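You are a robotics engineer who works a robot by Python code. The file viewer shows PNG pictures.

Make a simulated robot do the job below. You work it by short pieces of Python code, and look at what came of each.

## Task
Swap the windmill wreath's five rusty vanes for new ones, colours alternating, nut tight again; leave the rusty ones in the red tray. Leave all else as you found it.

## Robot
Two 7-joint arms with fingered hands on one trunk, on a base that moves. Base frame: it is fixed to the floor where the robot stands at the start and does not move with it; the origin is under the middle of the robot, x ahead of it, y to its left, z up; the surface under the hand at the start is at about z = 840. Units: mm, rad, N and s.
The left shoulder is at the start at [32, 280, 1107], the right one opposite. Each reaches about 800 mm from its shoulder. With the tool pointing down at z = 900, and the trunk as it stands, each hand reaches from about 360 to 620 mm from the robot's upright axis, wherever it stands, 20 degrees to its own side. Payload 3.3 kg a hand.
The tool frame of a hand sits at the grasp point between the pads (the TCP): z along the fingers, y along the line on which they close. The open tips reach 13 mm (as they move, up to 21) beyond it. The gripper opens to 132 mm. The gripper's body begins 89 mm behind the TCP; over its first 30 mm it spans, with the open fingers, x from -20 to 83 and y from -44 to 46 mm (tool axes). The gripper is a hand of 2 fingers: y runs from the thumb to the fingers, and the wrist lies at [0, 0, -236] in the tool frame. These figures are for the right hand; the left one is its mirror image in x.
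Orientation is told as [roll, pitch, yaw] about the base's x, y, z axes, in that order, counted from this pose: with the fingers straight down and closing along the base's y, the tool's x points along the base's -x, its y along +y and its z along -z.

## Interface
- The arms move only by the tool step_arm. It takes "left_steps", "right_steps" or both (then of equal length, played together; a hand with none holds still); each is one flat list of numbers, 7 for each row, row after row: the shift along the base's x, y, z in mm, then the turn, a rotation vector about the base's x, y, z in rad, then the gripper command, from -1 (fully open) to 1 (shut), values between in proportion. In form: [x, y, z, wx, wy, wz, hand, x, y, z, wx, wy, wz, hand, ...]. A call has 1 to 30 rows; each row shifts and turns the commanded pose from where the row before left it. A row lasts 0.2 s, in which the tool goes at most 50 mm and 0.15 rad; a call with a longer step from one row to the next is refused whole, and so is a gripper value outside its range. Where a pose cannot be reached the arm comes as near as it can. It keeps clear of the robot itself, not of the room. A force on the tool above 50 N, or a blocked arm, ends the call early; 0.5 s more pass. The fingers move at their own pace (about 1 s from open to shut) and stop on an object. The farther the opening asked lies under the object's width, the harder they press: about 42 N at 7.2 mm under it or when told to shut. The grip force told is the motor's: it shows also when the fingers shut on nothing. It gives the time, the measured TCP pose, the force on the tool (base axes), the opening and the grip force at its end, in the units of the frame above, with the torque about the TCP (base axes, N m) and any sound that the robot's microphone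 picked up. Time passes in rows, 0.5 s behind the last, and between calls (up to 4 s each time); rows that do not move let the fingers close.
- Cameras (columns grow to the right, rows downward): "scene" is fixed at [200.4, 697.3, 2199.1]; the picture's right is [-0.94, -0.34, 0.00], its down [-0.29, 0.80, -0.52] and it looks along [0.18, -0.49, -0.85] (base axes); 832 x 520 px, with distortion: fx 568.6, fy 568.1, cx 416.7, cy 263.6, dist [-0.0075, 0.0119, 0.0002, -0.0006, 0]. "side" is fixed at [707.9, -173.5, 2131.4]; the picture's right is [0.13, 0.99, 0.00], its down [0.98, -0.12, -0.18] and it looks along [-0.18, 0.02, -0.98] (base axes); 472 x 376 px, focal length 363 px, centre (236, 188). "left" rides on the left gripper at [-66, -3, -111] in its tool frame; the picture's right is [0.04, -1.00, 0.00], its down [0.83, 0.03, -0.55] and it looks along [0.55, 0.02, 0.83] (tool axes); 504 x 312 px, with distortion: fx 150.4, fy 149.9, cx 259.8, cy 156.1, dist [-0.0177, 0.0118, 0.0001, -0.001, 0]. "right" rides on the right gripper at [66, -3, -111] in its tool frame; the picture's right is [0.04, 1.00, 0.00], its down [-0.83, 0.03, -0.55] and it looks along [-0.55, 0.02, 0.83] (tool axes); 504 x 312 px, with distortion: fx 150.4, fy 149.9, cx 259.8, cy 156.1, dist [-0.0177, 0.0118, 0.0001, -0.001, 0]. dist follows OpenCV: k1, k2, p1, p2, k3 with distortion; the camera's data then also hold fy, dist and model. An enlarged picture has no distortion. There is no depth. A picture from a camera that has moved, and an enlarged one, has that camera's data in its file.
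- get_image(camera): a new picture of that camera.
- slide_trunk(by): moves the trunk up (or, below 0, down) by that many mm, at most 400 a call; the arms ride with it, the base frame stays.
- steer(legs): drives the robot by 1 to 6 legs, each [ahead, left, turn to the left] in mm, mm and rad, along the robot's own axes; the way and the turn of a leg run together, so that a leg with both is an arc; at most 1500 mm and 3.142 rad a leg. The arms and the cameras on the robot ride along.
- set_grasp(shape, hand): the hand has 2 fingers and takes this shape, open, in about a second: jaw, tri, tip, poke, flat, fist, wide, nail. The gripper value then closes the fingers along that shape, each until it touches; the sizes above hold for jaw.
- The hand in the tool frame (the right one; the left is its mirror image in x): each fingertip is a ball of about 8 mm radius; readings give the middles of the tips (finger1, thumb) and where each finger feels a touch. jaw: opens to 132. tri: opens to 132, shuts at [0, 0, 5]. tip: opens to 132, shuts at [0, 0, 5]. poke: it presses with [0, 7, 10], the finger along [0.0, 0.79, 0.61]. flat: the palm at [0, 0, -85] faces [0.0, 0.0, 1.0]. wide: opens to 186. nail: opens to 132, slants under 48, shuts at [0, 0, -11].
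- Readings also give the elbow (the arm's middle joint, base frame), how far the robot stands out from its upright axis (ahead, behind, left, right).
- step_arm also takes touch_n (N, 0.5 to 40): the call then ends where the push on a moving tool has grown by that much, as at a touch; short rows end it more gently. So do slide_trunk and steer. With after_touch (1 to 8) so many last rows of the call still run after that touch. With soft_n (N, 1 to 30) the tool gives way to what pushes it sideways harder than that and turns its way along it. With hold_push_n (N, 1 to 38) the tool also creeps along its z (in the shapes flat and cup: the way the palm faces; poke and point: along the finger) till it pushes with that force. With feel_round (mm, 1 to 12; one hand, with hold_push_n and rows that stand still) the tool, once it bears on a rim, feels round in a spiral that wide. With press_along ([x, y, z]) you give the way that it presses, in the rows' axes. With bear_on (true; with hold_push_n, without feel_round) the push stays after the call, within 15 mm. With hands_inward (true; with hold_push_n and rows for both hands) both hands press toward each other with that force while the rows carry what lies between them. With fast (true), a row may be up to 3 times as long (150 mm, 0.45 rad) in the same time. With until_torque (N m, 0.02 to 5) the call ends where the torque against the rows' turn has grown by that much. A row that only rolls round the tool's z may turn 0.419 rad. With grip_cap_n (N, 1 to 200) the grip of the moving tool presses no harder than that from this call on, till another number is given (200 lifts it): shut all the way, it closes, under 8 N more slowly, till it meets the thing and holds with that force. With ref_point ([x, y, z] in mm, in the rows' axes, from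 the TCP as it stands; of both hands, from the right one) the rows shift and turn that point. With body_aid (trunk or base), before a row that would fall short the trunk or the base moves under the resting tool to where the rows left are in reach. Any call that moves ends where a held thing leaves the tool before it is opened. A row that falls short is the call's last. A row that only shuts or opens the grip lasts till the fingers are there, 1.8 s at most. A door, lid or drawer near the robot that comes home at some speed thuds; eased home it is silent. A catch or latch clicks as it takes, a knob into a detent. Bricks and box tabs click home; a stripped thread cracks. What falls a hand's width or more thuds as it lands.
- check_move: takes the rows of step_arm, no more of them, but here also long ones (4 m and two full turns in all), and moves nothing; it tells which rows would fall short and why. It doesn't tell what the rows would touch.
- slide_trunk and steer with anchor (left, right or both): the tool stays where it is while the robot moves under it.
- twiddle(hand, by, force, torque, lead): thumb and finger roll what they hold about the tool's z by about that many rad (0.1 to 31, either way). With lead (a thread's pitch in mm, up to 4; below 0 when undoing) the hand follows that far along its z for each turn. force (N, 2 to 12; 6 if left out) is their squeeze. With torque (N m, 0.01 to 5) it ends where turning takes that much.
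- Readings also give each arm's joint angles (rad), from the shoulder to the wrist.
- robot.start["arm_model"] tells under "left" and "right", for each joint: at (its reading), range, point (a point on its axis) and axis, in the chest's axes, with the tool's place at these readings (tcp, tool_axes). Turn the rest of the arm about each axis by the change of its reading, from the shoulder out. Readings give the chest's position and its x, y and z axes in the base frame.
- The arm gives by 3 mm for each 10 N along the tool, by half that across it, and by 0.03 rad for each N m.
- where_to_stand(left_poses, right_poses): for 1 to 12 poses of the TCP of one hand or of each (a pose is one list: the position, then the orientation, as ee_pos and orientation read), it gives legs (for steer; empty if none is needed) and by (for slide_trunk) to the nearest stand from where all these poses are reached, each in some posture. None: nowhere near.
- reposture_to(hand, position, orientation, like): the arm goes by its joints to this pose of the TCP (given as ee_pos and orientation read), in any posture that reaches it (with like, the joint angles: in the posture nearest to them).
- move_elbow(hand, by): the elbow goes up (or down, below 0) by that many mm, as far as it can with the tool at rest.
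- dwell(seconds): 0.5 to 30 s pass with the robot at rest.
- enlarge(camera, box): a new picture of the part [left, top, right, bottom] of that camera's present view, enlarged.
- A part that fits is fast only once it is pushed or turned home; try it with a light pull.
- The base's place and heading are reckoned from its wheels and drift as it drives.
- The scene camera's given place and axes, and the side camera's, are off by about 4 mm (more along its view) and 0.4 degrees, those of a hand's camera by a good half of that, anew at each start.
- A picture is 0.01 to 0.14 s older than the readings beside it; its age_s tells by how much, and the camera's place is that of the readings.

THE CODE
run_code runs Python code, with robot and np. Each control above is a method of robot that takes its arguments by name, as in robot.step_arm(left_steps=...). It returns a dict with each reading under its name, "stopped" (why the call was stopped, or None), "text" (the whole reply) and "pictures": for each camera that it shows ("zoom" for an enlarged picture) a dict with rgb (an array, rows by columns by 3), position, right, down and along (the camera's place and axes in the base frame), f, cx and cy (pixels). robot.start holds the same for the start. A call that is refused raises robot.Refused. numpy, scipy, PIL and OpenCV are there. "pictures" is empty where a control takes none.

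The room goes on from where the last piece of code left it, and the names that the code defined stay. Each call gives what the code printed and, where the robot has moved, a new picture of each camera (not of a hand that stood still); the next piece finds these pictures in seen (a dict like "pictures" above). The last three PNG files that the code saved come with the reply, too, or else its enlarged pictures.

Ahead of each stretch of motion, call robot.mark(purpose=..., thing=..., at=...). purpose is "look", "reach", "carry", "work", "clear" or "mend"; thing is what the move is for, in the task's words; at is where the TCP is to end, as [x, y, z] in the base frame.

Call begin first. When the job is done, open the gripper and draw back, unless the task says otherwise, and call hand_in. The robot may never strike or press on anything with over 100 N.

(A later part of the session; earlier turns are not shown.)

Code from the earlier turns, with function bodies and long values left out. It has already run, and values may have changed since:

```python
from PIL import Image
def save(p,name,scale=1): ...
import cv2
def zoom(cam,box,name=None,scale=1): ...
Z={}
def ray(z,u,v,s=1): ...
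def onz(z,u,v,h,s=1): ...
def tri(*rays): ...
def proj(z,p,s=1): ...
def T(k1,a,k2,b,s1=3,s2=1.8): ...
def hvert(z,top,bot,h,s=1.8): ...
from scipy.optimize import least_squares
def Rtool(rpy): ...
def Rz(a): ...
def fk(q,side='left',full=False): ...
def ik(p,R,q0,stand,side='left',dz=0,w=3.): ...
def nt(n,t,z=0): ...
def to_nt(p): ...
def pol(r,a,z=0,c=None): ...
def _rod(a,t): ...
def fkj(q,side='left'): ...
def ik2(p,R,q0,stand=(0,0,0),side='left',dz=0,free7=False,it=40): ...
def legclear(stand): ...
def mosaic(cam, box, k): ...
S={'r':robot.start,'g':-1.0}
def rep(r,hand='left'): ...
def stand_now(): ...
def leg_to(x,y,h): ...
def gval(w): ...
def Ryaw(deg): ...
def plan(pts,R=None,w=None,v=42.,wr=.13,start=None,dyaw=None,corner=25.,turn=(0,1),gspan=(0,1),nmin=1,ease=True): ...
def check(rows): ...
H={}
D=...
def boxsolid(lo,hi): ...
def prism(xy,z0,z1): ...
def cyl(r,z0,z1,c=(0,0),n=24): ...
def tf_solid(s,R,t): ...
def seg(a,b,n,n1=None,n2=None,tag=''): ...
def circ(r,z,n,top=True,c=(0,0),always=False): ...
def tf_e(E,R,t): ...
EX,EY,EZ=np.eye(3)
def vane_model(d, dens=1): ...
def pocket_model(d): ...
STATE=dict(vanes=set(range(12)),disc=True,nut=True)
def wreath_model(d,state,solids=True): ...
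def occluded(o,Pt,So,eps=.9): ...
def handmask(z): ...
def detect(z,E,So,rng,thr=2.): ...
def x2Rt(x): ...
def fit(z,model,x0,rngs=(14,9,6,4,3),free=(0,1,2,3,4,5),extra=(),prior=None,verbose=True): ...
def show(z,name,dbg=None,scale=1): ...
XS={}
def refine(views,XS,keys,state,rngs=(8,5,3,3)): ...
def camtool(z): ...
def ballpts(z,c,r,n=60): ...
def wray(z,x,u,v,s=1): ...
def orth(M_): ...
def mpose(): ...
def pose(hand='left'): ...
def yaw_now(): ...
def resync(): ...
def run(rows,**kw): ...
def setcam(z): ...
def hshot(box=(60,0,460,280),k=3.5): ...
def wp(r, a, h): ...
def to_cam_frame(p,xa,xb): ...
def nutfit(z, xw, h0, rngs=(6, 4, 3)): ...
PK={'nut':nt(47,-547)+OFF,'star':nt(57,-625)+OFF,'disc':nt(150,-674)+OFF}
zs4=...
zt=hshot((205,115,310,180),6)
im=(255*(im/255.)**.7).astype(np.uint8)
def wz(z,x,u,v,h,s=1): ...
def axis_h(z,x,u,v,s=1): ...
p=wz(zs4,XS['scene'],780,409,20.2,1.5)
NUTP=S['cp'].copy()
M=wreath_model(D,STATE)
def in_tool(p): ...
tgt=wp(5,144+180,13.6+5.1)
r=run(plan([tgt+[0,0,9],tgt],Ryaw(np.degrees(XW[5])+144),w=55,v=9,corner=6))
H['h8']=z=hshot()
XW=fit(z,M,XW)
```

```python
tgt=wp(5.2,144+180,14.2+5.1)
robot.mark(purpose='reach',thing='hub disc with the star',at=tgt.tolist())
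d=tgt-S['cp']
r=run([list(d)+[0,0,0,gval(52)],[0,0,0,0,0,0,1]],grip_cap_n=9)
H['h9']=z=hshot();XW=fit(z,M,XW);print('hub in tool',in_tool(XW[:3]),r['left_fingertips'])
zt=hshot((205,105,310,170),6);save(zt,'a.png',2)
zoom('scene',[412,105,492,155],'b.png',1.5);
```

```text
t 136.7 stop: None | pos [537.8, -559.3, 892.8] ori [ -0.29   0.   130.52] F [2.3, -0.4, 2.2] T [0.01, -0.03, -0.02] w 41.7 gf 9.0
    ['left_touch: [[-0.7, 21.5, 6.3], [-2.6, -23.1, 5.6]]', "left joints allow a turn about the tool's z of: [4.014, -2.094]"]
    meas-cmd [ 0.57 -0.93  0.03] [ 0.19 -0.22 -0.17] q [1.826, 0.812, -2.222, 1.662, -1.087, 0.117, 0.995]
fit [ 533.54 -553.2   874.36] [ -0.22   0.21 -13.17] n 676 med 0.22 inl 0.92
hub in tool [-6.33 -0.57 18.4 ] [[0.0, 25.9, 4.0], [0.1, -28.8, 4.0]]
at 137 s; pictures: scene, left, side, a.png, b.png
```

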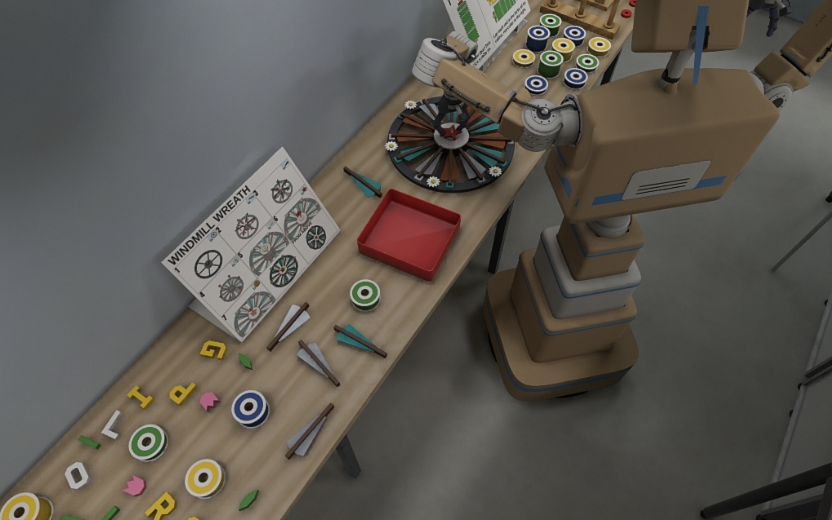

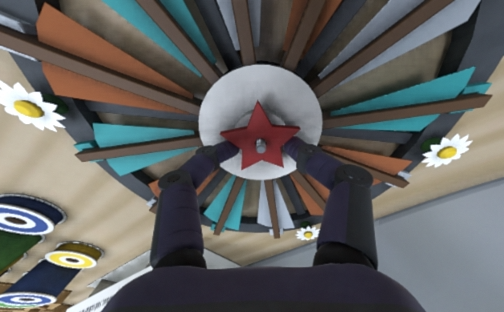

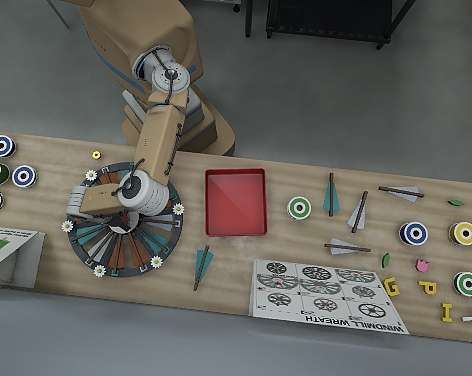

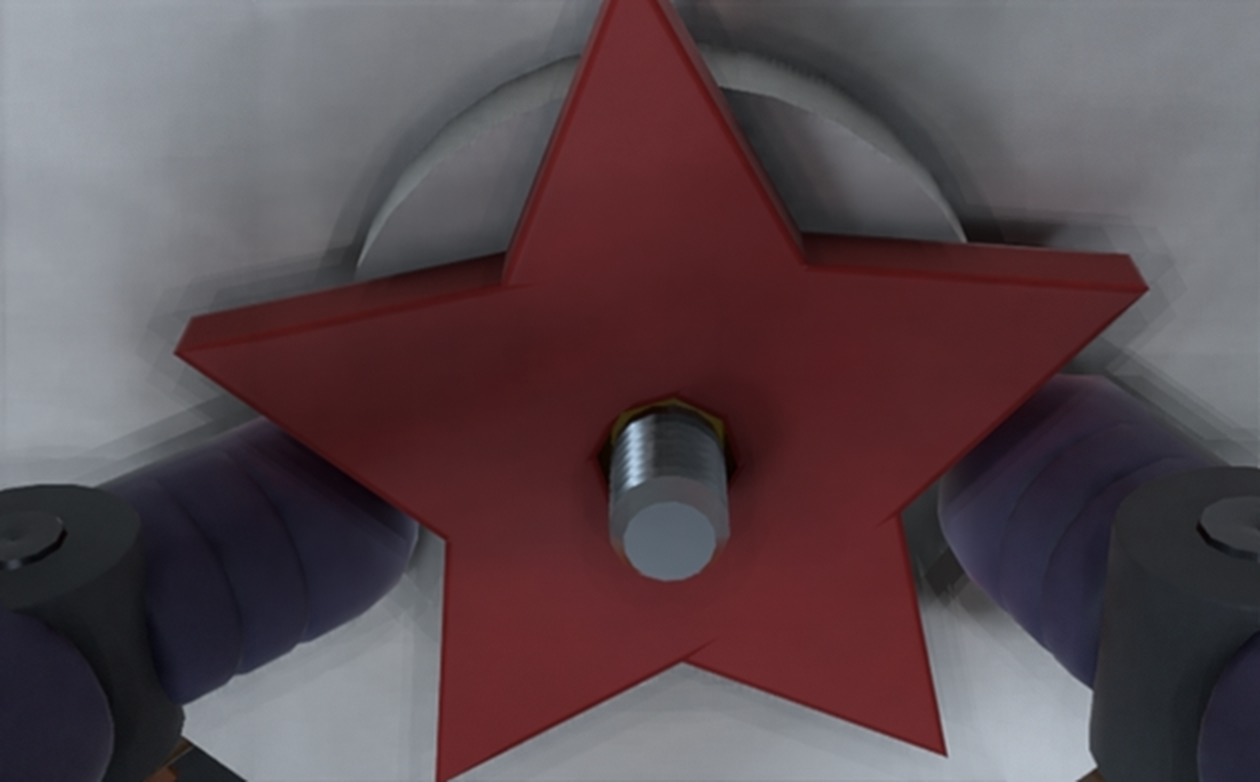

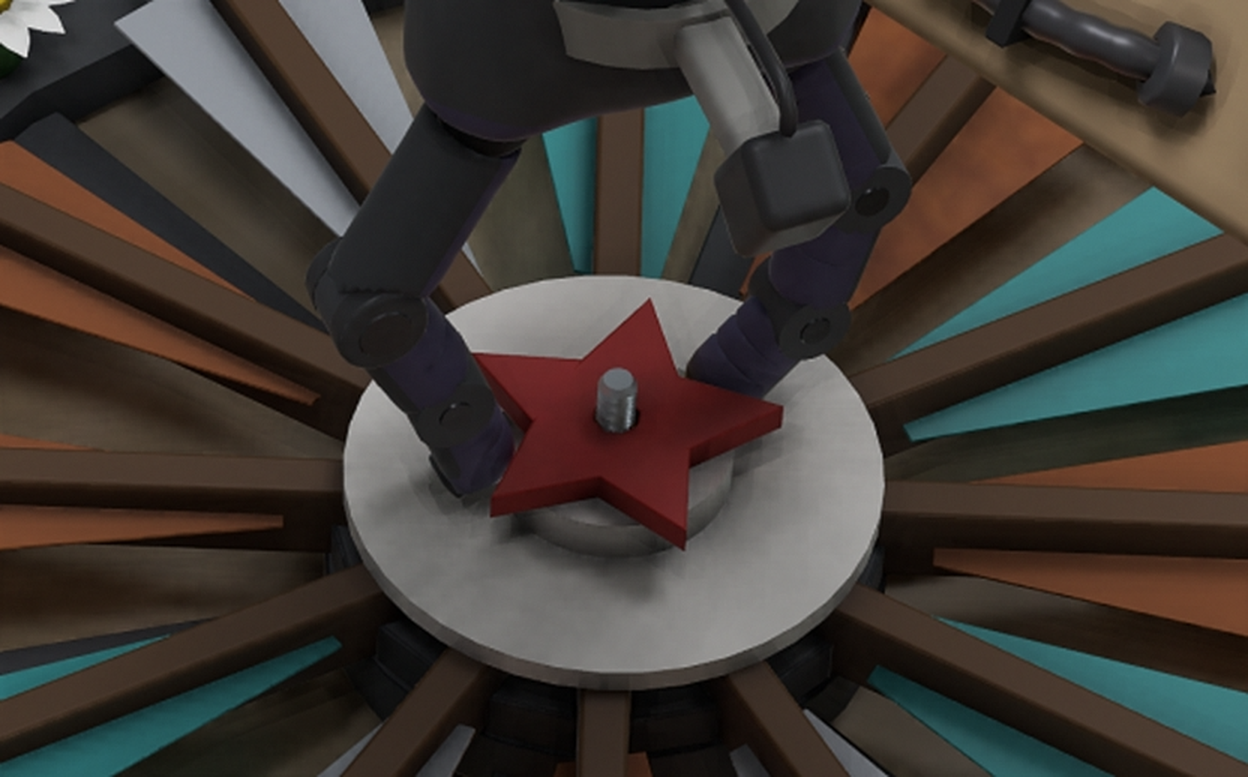

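```python
robot.mark(purpose='carry',thing='hub disc with the star',at=(PK['disc']+[0,0,859]).tolist())
r=run([[0,0,4,0,0,0,1]]*9,touch_n=7)
zt=hshot((195,70,320,190),5);save(zt,'a.png',2)
zoom('scene',[412,100,492,150],'b.png',1.5);
```

```text
t 139.0 stop: None | pos [537.6, -559.5, 928.4] ori [ -0.29   0.   130.52] F [0.4, -0.2, -0.4] T [0.03, 0.0, 0.04] w 26.0 gf 3.8
    ['left_touch: [[0.8, 17.5, 13.8], [-1.0, -16.2, 6.1]]', "left joints allow a turn about the tool's z of: [4.014, -2.094]"]
    meas-cmd [ 0.37 -1.13 -0.37] [ 0.19 -0.22 -0.17] q [1.911, 0.831, -2.194, 1.702, -1.173, 0.164, 1.005]
at 139 s; pictures: scene, left, side, a.png, b.png
```

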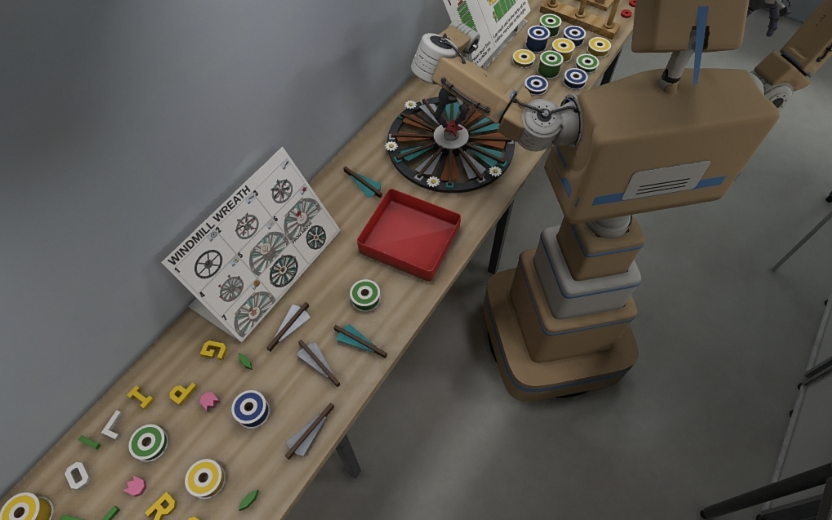

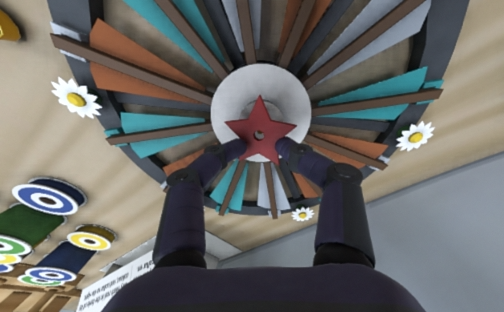

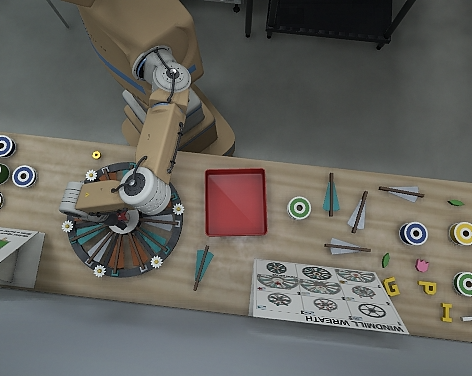

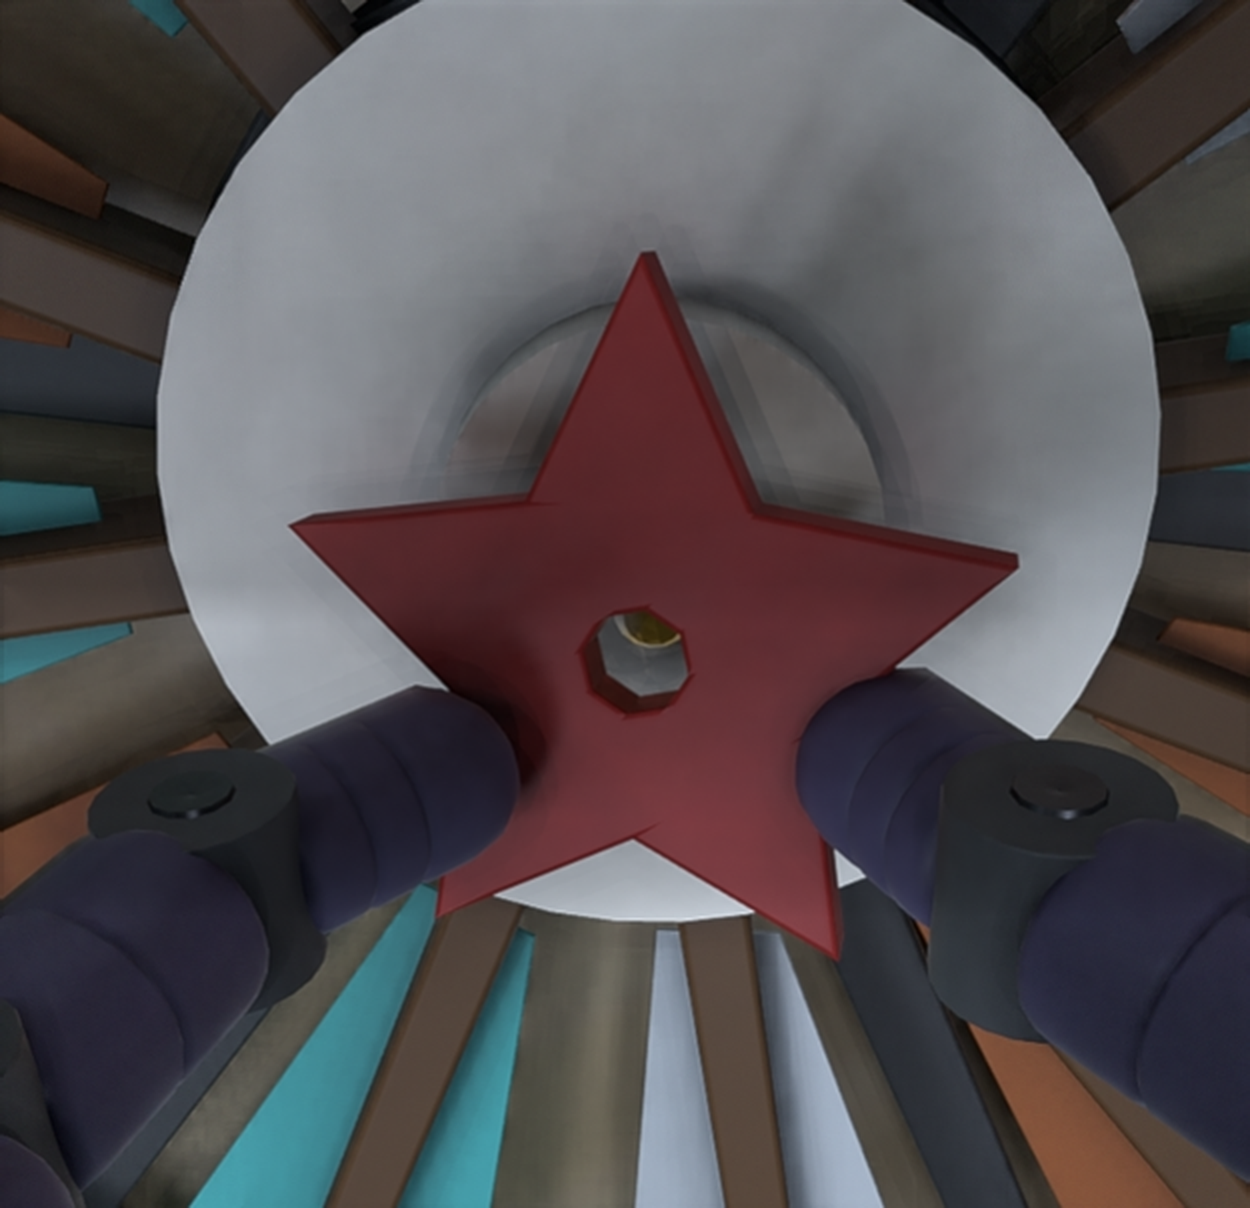

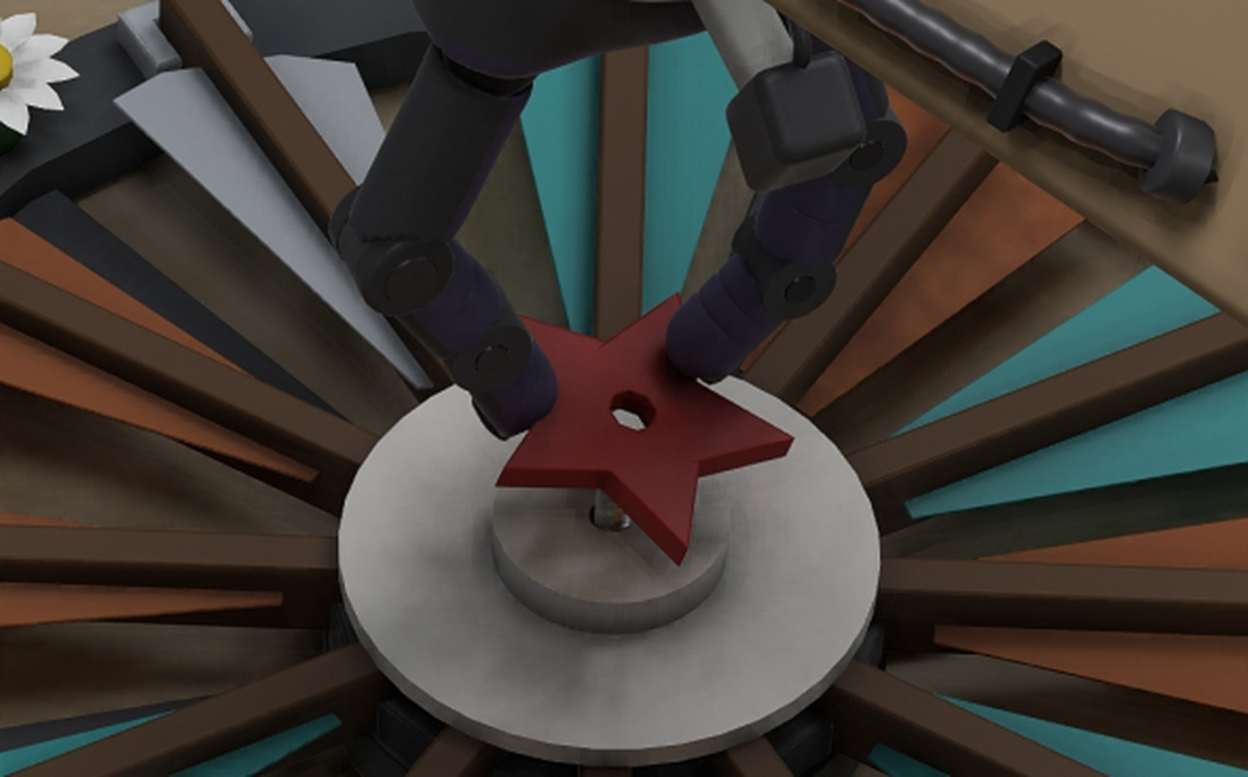

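```python
def star_model(th=5.,ro=34.,ri=17.1):
    vv=np.array([[(ro if i%2==0 else ri)*np.cos(i*np.pi/5),(ro if i%2==0 else ri)*np.sin(i*np.pi/5),0] for i in range(11)]);E=[];So=[]
    for i in range(10):
        a,b=vv[i],vv[i+1];n=np.cross(b-a,EZ);n/=np.linalg.norm(n)
        E+=[seg(a*.93+b*.07,a*.07+b*.93,8,EZ,n),seg(a*.93+b*.07-th*EZ,a*.07+b*.93-th*EZ,8,-EZ,n)]
        if i%2==0: So.append(prism([vv[i][:2],vv[i+1][:2],(0,0),vv[i-1 if i else 9][:2]],-th,0))
    return np.vstack(E),So
MS=star_model()
def pnp(z,P3,uv,x0,s=1):
    f=lambda x:(proj(z,np.array(P3)@x2Rt(x)[0].T+x[:3],s)-np.array(uv)).ravel()
    r_=least_squares(f,x0,x_scale=[1,1,1,.01,.01,.01]);print('pnp',np.abs(r_.fun).max().round(1));return r_.x
tips=[[34*np.cos(a),34*np.sin(a),0] for a in np.radians([0,72,144,216,288])]
xs=pnp(zt,tips,[(644,254),(290,525),(438,917),(838,961),(1018,568)],np.r_[S['cp']+[0,0,-10],0,0,np.radians(130)],2)
xs=fit(zt,MS,xs,rngs=(6,4,3));Rs,ts=x2Rt(xs)
print('in tool',in_tool(ts),'tips z',(np.array(tips)@Rs.T+ts)[:,2]-S['cp'][2],'normal',Rs[:,2],S['r']['left_fingertips'])
show(zt,'a.png',scale=2)
```

```text
pnp 1.6
fit [ 531.42 -553.07  918.6 ] [ -0.74 -15.33 128.45] n 62 med 0.12 inl 0.94
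in tool [-7.81  0.96 10.17] tips z [-16.1  -18.44  -9.35  -1.39  -5.56] normal [-0.26  0.01  0.96] [[0.5, 19.7, 4.7], [-0.1, -20.6, 4.9]]
at 139 s; pictures: a.png
```

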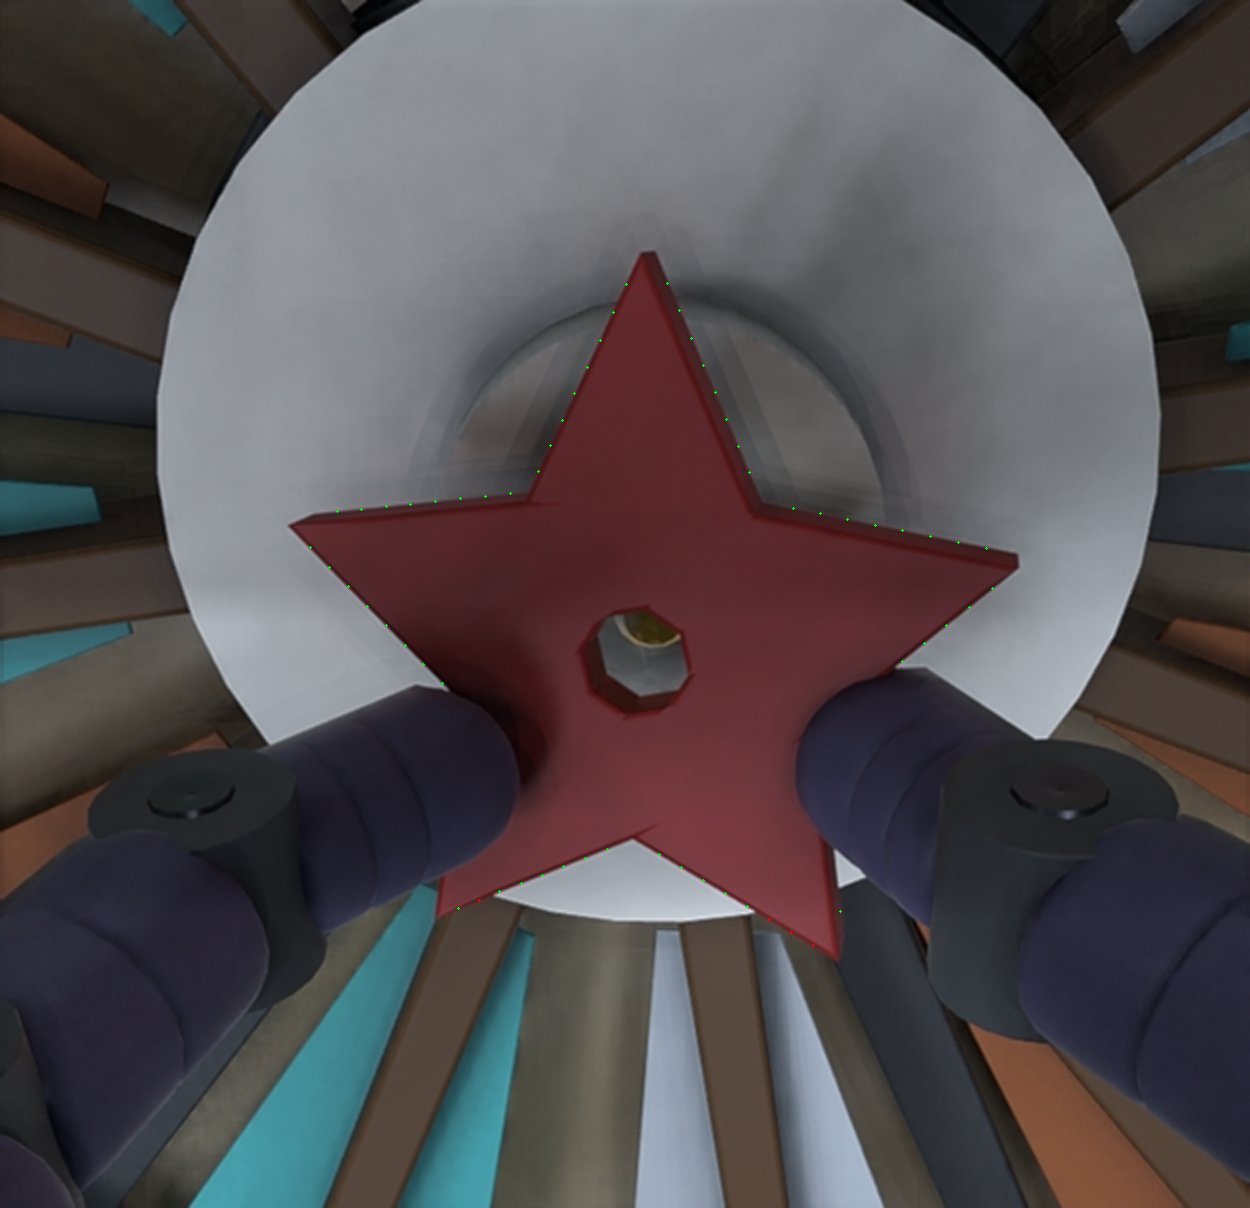

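```python
p=PK['star']+np.array([6.,-6.,0])
robot.mark(purpose='carry',thing='star',at=(p+[0,0,860]).tolist())
u_=(p-S['cp'])*[1,1,0];u_/=np.linalg.norm(u_)
rows=plan([S['cp']+u_*45+[0,0,1],S['cp']+u_*120+[0,0,-16],p+[0,0,908],p+[0,0,868]],v=22,corner=22)
check(rows);r=run(rows)
if not r['stopped']: r=run([[0,0,-2.5,0,0,0,1]]*4,touch_n=2)
zt=hshot((195,70,320,190),5);save(zt,'a.png',1.5)
```

```text
check 17 every row is in reach
left fingertips at the last pose, as now bent (base frame): [[273.0, -736.0, 861.0], [304.0, -710.0, 863.0]]
t 143.4 stop: None | pos [288.4, -723.0, 866.6] ori [ -0.06   0.23 130.41] F [-0.4, 0.2, 0.1] T [0.01, 0.0, -0.02] w 25.4 gf 3.7
    ['left_touch: [[1.9, 17.9, 14.0], [0.1, -15.6, 5.8]]', "left joints allow a turn about the tool's z of: [4.887, -1.571]"]
    meas-cmd [ 0.64  0.47 -1.4 ] [-0.14 -0.19 -0.28] q [1.607, -0.021, -2.026, 1.292, -1.136, 0.138, 1.508]
t 144.9 stop: stopped in row 4 (left hand): the force on the tool changed by as much as was asked; the commanded pose now lies on the row's line, as far along as the tool got | pos [287.8, -722.3, 859.7] ori [ -0.06   0.23 130.41] F [1.2, 0.1, -0.8] T [0.02, -0.01, 0.02] w 23.5 gf 5.5
    ['left_touch: [[4.2, 15.3, 13.3], [2.4, -20.2, 12.9]]', "left joints allow a turn about the tool's z of: [4.712, -1.745]", "stopped in row 4 (left hand): the force on the tool changed by as much as was asked; the commanded pose now lies on the row's line, as far along as the tool got"]
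at 145 s; pictures: scene, left, side, a.png
```

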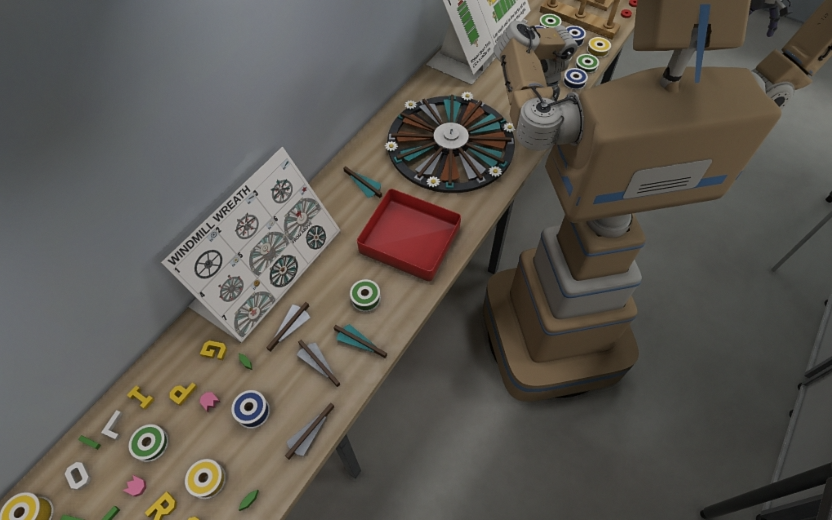

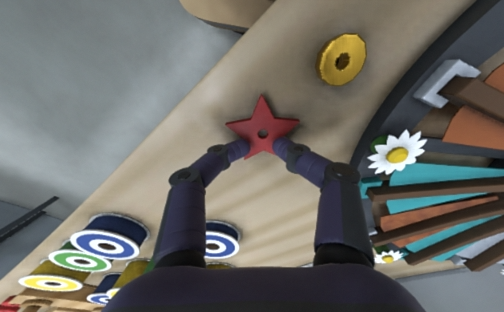

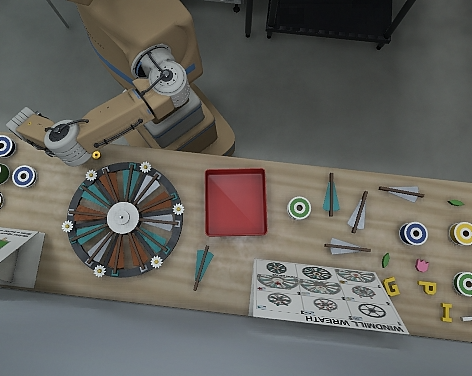

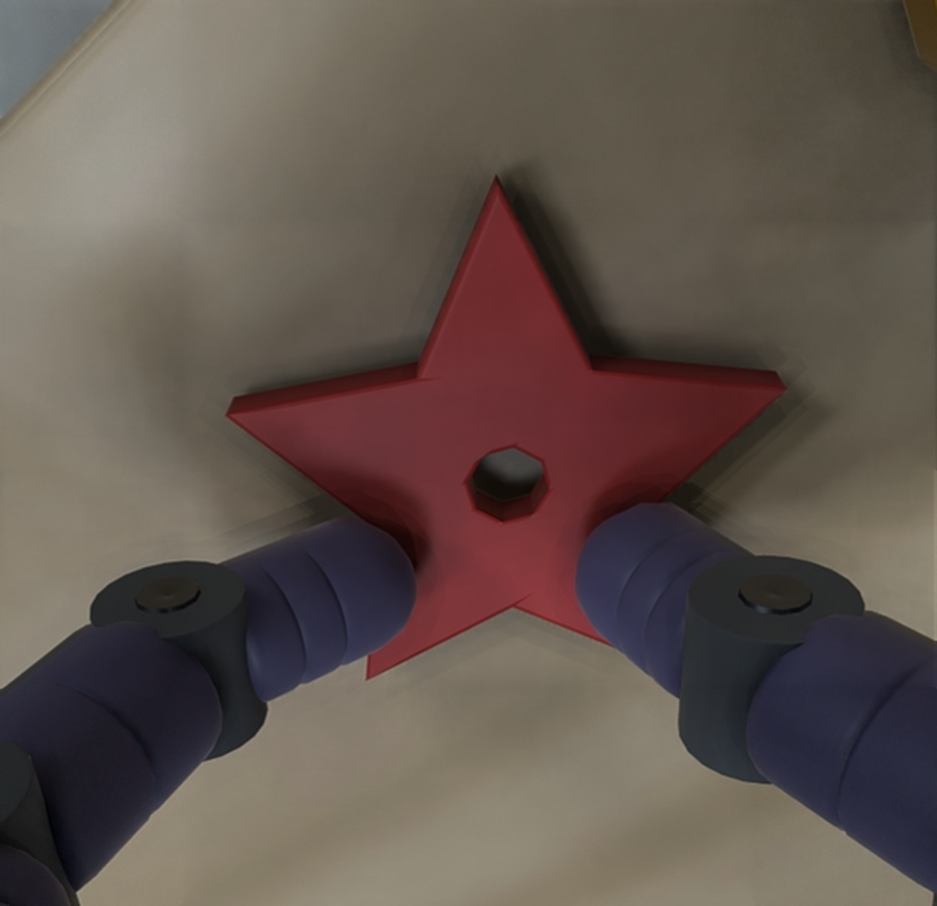

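```python
STARP=S['cp'].copy()
robot.mark(purpose='clear',thing='star',at=(S['cp']+[0,0,40]).tolist())
run([[0,0,0,0,0,0,gval(46)]])
XW=np.array([533.6,-554.3,873.9,0,0,np.radians(-13.3)])
tgt=wp(0,0,2.3+5.1)
robot.mark(purpose='reach',thing='hub disc',at=tgt.tolist())
r=run(plan([S['cp']+[0,0,75],tgt+[0,0,58],tgt+[0,0,28]],Ryaw(61.7),w=126,corner=35,turn=(.1,.9),gspan=(.15,.8)))
H['h10']=z=hshot();XW=fit(z,M,XW);show(z,'a.png');print('hub in tool',in_tool(XW[:3]),r['left_fingertips'])
Z['park']=zoom('side',[40,130,140,210],'b.png',2.5);
```

```text
t 145.9 stop: None | pos [287.7, -722.3, 859.9] ori [ -0.06   0.23 130.41] F [-0.3, 0.5, 1.0] T [0.0, -0.02, 0.01] w 44.4 gf 0.0
    ['left_mean force: [-0.23, 0.34, 0.12]', "left joints allow a turn about the tool's z of: [4.712, -1.745]"]
    meas-cmd [-0.1  0.   0.2] [0. 0. 0.] q [1.59, -0.028, -2.033, 1.272, -1.127, 0.133, 1.499]
t 149.3 stop: None | pos [531.3, -554.0, 910.2] ori [ 0.17 -0.06 61.48] F [0.1, -0.5, 0.2] T [-0.02, 0.02, -0.02] w 125.6 gf 0.1
    ["left joints allow a turn about the tool's z of: [2.793, -3.316]"]
    meas-cmd [-2.3  0.3  0.9] [ 0.13  0.12 -0.22] q [1.862, 0.843, -2.192, 1.717, -1.138, 0.126, -0.19]
fit [ 535.55 -554.45  873.25] [ -0.23  -0.17 -13.29] n 769 med 0.2 inl 0.89
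hub in tool [-0.8  -1.79 36.05] [[0.3, 71.2, 5.0], [0.2, -72.1, 4.6]]
at 149 s; pictures: scene, left, side, a.png, b.png
```

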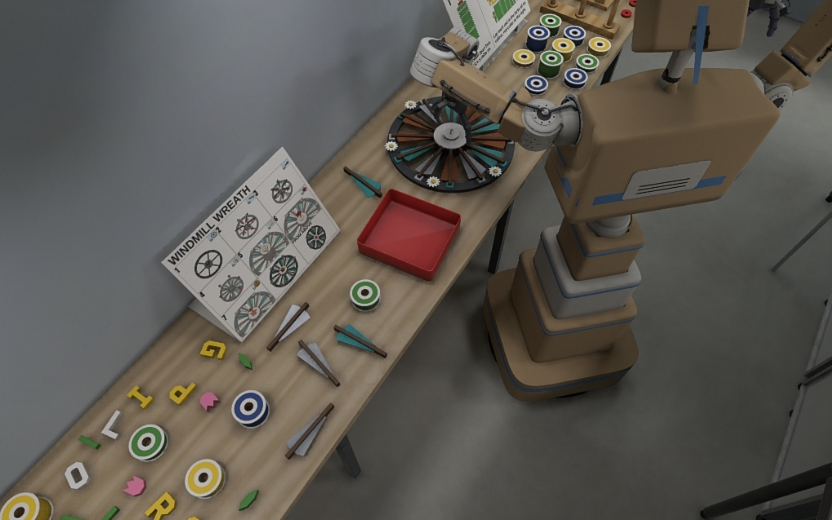

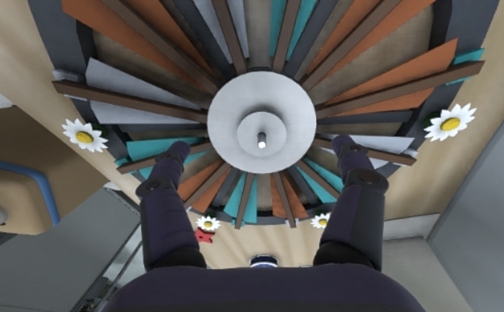

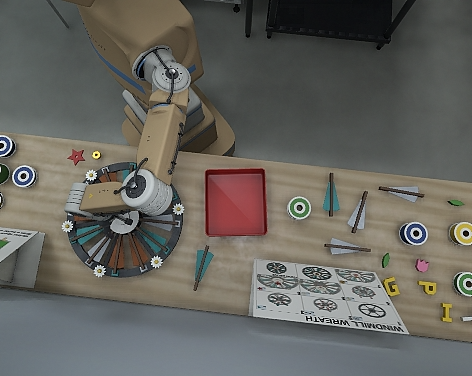

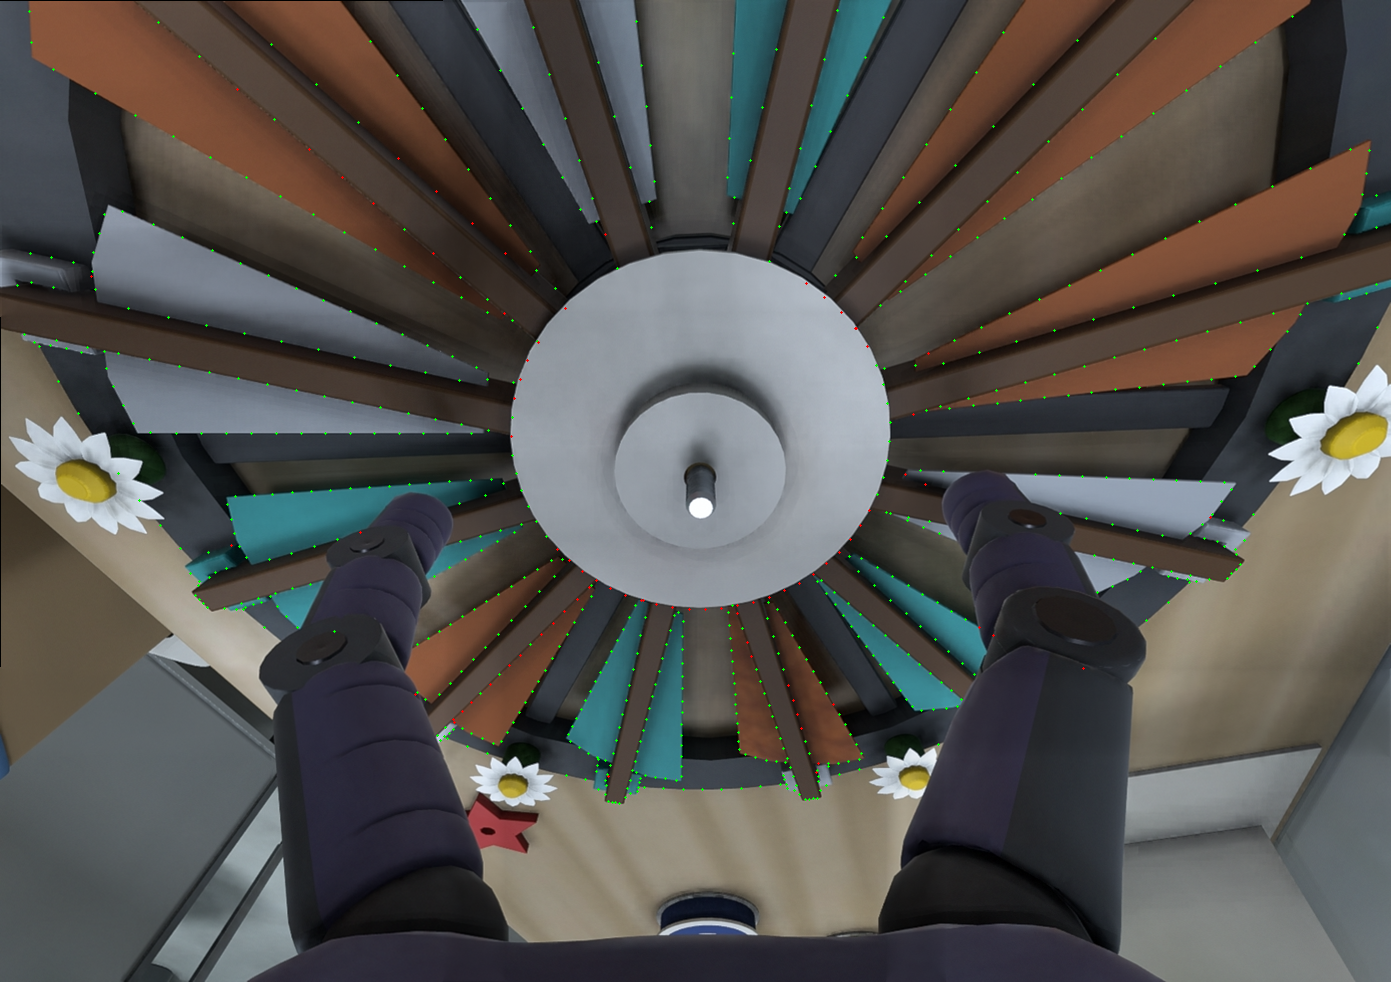

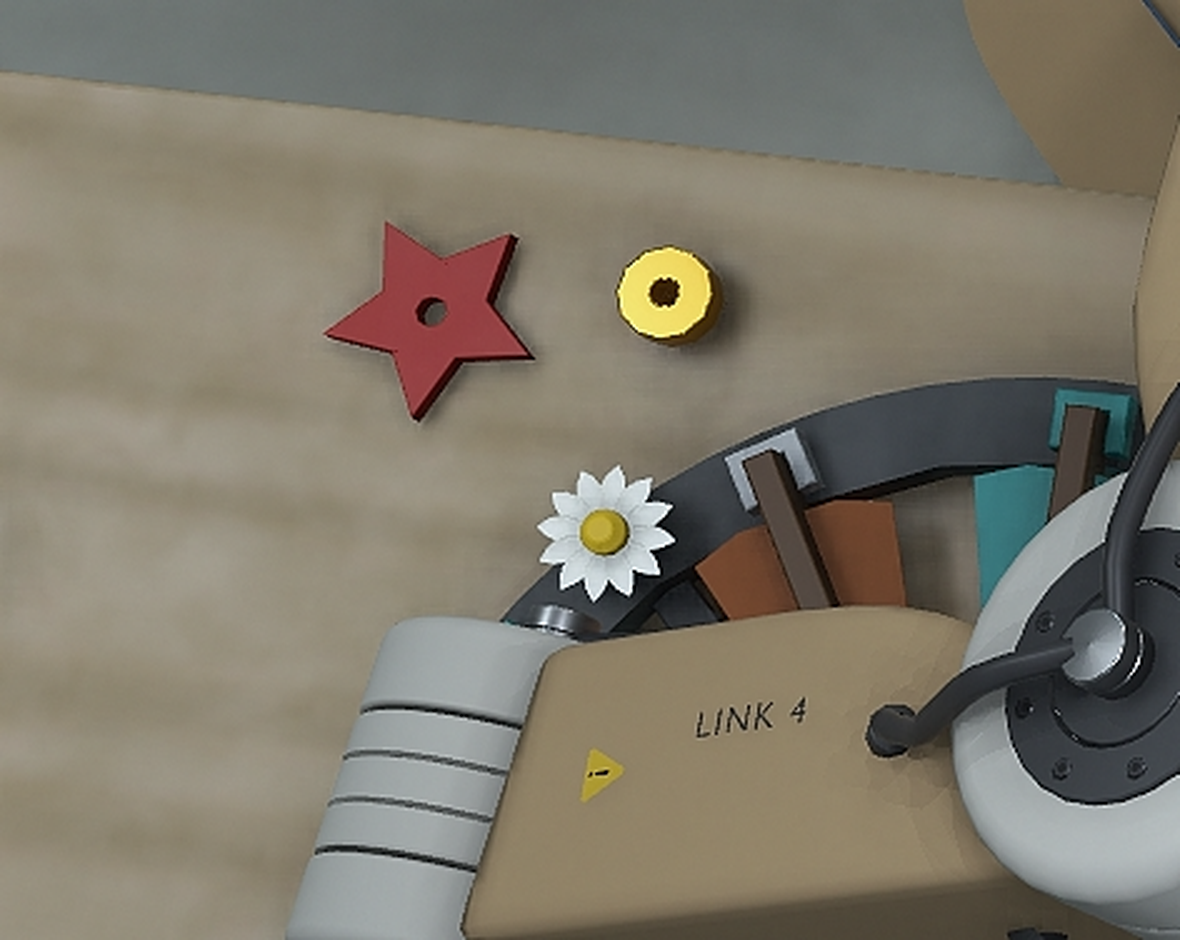

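```python
for k in H:
    if 'rep' in H[k]: print(k,H[k]['rep'][0]-H[k]['position'], H[k]['R'].T@(H[k]['rep'][0]-H[k]['position']))
for nm,uv,h in (('nut',(665,292),-16.3),('star',(431,311),-26.3),('flower',(604,532),2)):
    p=wz(Z['park'],XS['side'],*uv,h,2.5);print(nm,p,np.hypot(*p[:2]));S[nm+'_w']=p
XW[:3]=[534.0,-554.3,873.6];XW[3:5]=0
tgt=wp(0,0,2.0+5.1)
robot.mark(purpose='reach',thing='hub disc',at=tgt.tolist())
r=run(plan([tgt],Ryaw(61.7),w=118,v=10,gspan=(0,.6)))
H['h11']=z=hshot();XW=fit(z,M,XW);show(z,'a.png');print('hub in tool',in_tool(XW[:3]),r['left_fingertips'])
zoom('scene',[405,100,505,162],'b.png',1.5);
```

```text
h1 [ 0.22 -1.16  1.1 ] [-0.48 -1.08 -1.1 ]
h2 [-1.41  2.04 -0.27] [1.83 1.67 0.27]
h3 [0.6  1.73 0.43] [ 0.21 -1.82 -0.42]
h4 [-0.59  0.11 -0.56] [-0.31 -0.5   0.56]
h5 [-0.68 -1.59 -1.47] [-1.63  0.56  1.48]
h6 [ 0.95  0.1  -1.63] [ 0.9  -0.31  1.63]
h7 [-1.01  1.83 -0.8 ] [-2.05 -0.43  0.8 ]
h8 [ 1.06  0.08 -0.18] [ 0.63 -0.86  0.18]
h9 [ 0.07 -1.96 -0.27] [1.53 1.22 0.27]
h10 [-0.45  0.24  0.8 ] [ 0.    0.51 -0.8 ]
nut [-215.88 -138.33  -16.3 ] 256.3939944043925
star [-204.49 -213.55  -26.3 ] 295.66930885119604
flower [-136.13 -135.74    2.  ] 192.2460891372551
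t 151.1 stop: None | pos [532.6, -555.1, 880.5] ori [ 0.29 -0.06 61.48] F [0.6, 0.5, 0.2] T [-0.01, 0.0, -0.01] w 116.8 gf 0.1
    ["left joints allow a turn about the tool's z of: [2.793, -3.316]"]
    meas-cmd [-1.4 -0.8 -0.2] [ 0.19  0.22 -0.22] q [1.782, 0.826, -2.199, 1.67, -1.079, 0.089, -0.209]
fit [ 535.04 -553.85  873.26] [ -0.29  -0.17 -13.33] n 654 med 0.25 inl 0.89
hub in tool [-0.89 -0.7   7.44] [[0.5, 65.7, 5.7], [0.3, -66.9, 5.1]]
at 151 s; pictures: scene, left, side, a.png, b.png
```

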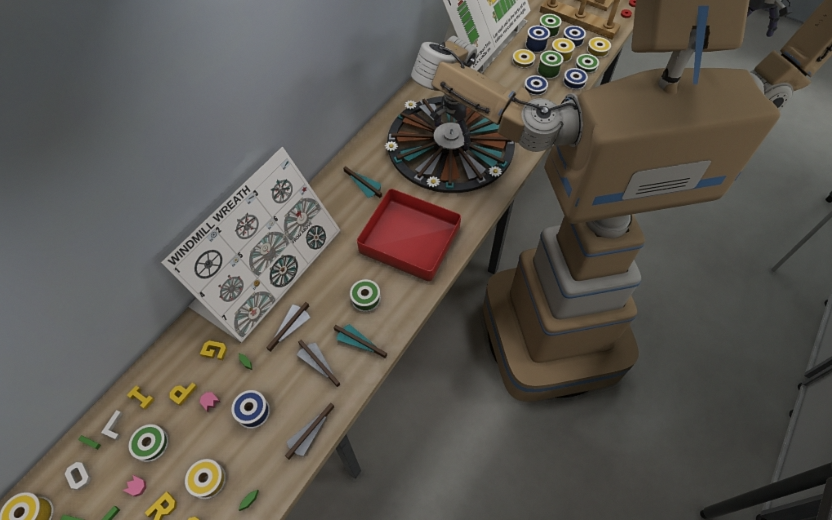

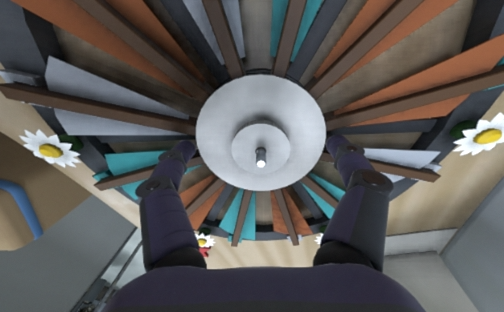

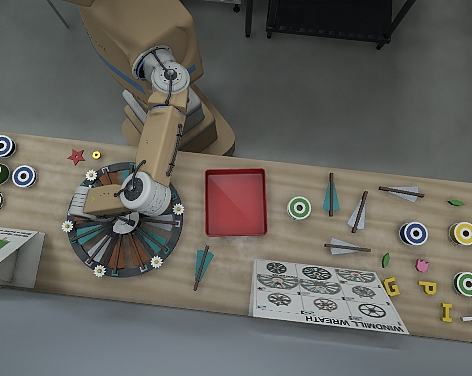

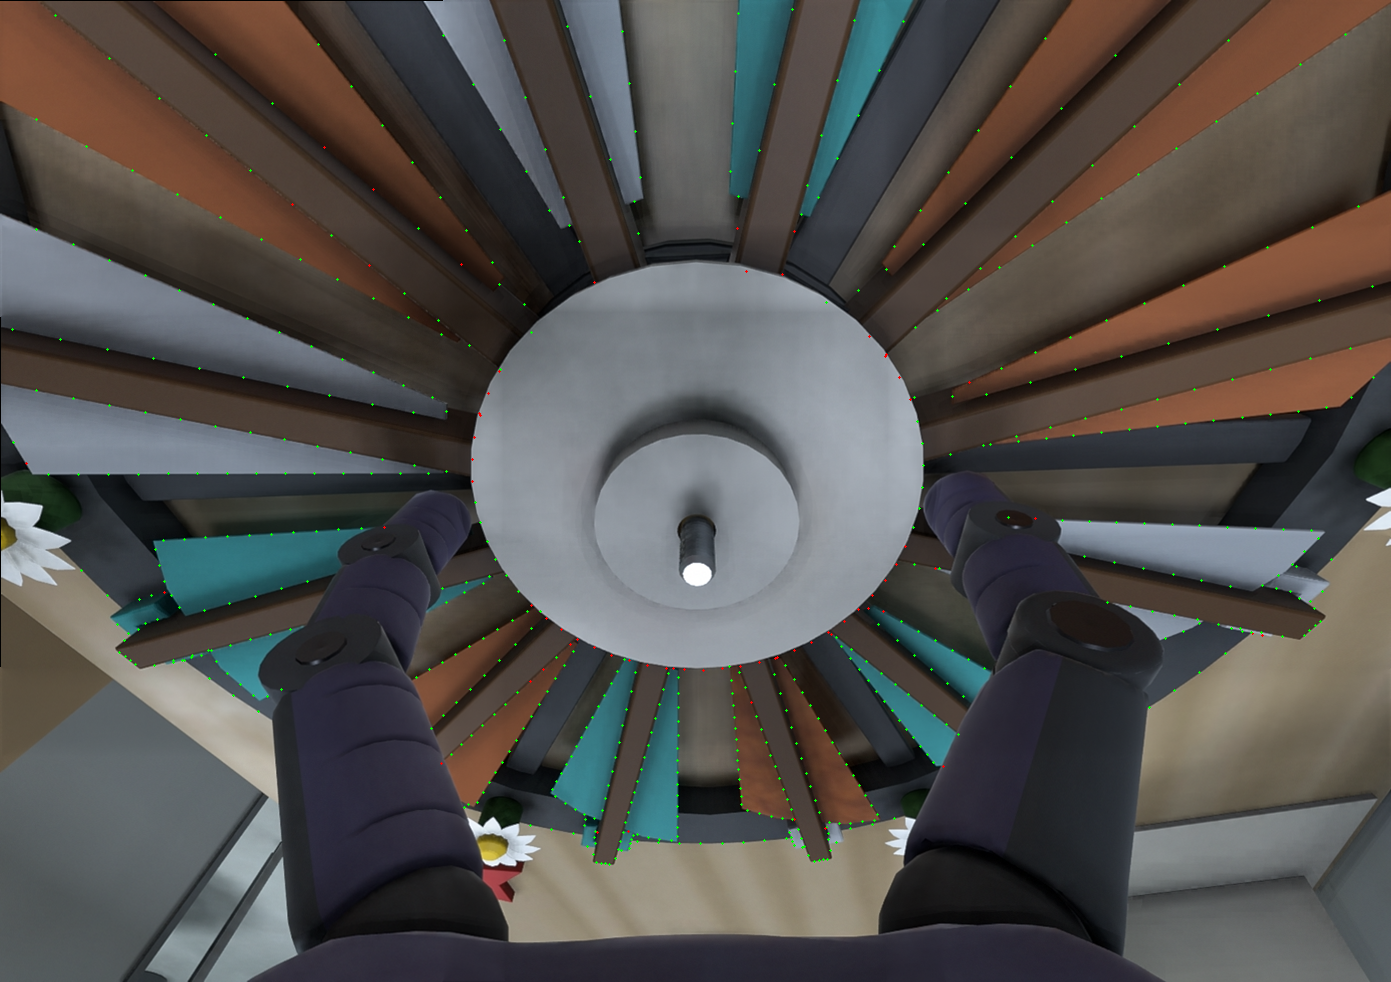

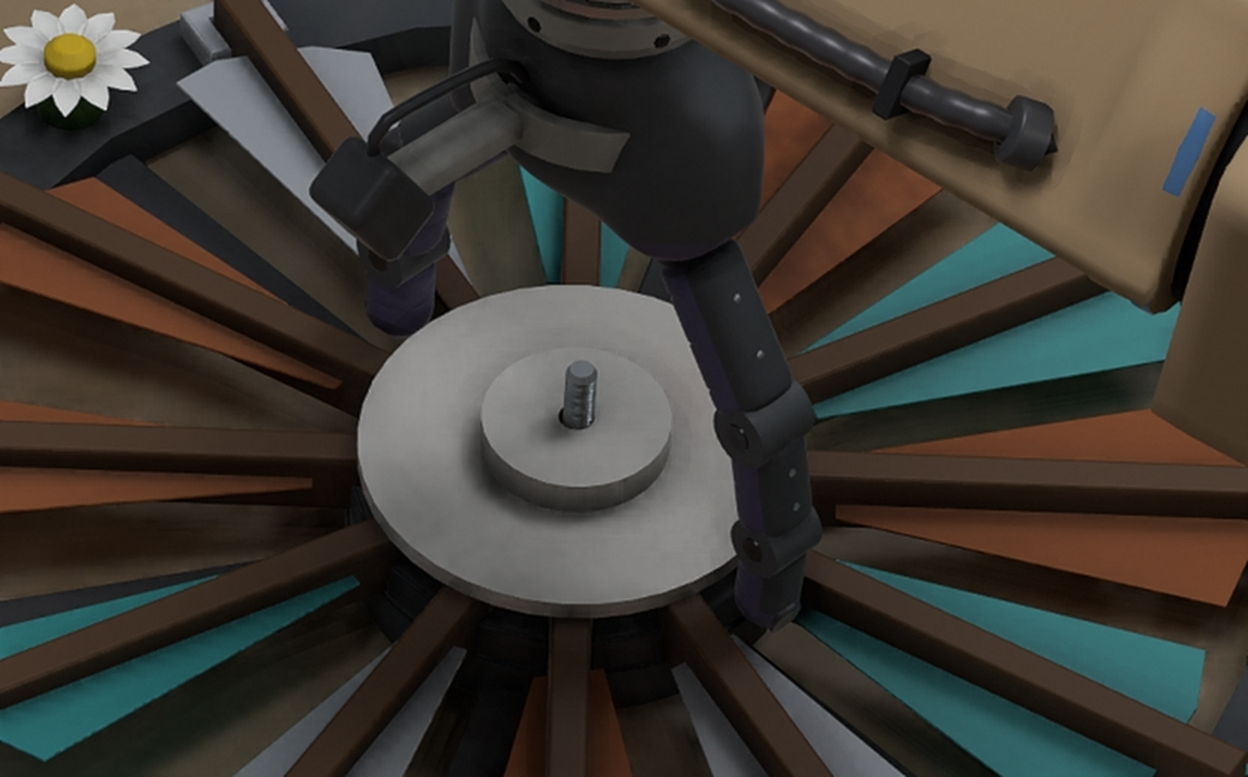

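```python
d=S['cR']@np.array([-.9,-.3,0])
r=run([list(d)+[0,0,0,gval(114)],[0,0,0,0,0,0,1]],grip_cap_n=9)
print(r['left_fingertips'])
NUTW=wp(np.hypot(*S['nut_w'][:2]),np.degrees(np.arctan2(S['nut_w'][1],S['nut_w'][0])),-16.3);print(NUTW,NUTP)
robot.mark(purpose='carry',thing='hub disc',at=(NUTW+[0,0,6]).tolist())
if r['left_width']>95:
    r=run([[0,0,3,0,0,0,1]]+[[0,0,4.5,0,0,0,1]]*8,touch_n=7)
H['h12']=z=hshot();save(z,'a.png')
zoom('scene',[405,100,505,162],'b.png',1.5);
```

```text
t 152.5 stop: None | pos [533.3, -553.7, 881.5] ori [ 0.29 -0.06 61.59] F [-0.4, -0.1, 0.0] T [0.01, 0.0, 0.01] w 102.4 gf 8.8
    ['left_touch: [[-0.3, 53.2, 5.1], [0.5, -53.3, 3.9]]', "left joints allow a turn about the tool's z of: [2.793, -3.316]"]
    meas-cmd [-1.39 -0.05  0.8 ] [ 0.19  0.22 -0.11] q [1.78, 0.827, -2.201, 1.665, -1.079, 0.091, -0.215]
[[0.1, 58.5, 6.1], [-0.2, -59.5, 5.4]]
[ 293.09 -638.68  856.96] [ 291.  -640.5  854.9]
t 154.7 stop: None | pos [535.0, -555.1, 921.0] ori [ 0.29 -0.11 61.42] F [0.7, 0.1, 0.1] T [-0.02, -0.05, -0.03] w 101.4 gf 8.9
    ['left_touch: [[0.2, 51.1, 4.3], [0.2, -53.5, 3.4]]', "left joints allow a turn about the tool's z of: [2.793, -3.316]"]
    meas-cmd [ 0.31 -1.45  1.3 ] [ 0.24  0.2  -0.28] q [1.88, 0.855, -2.169, 1.717, -1.175, 0.14, -0.201]
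at 155 s; pictures: scene, left, side, a.png, b.png
```

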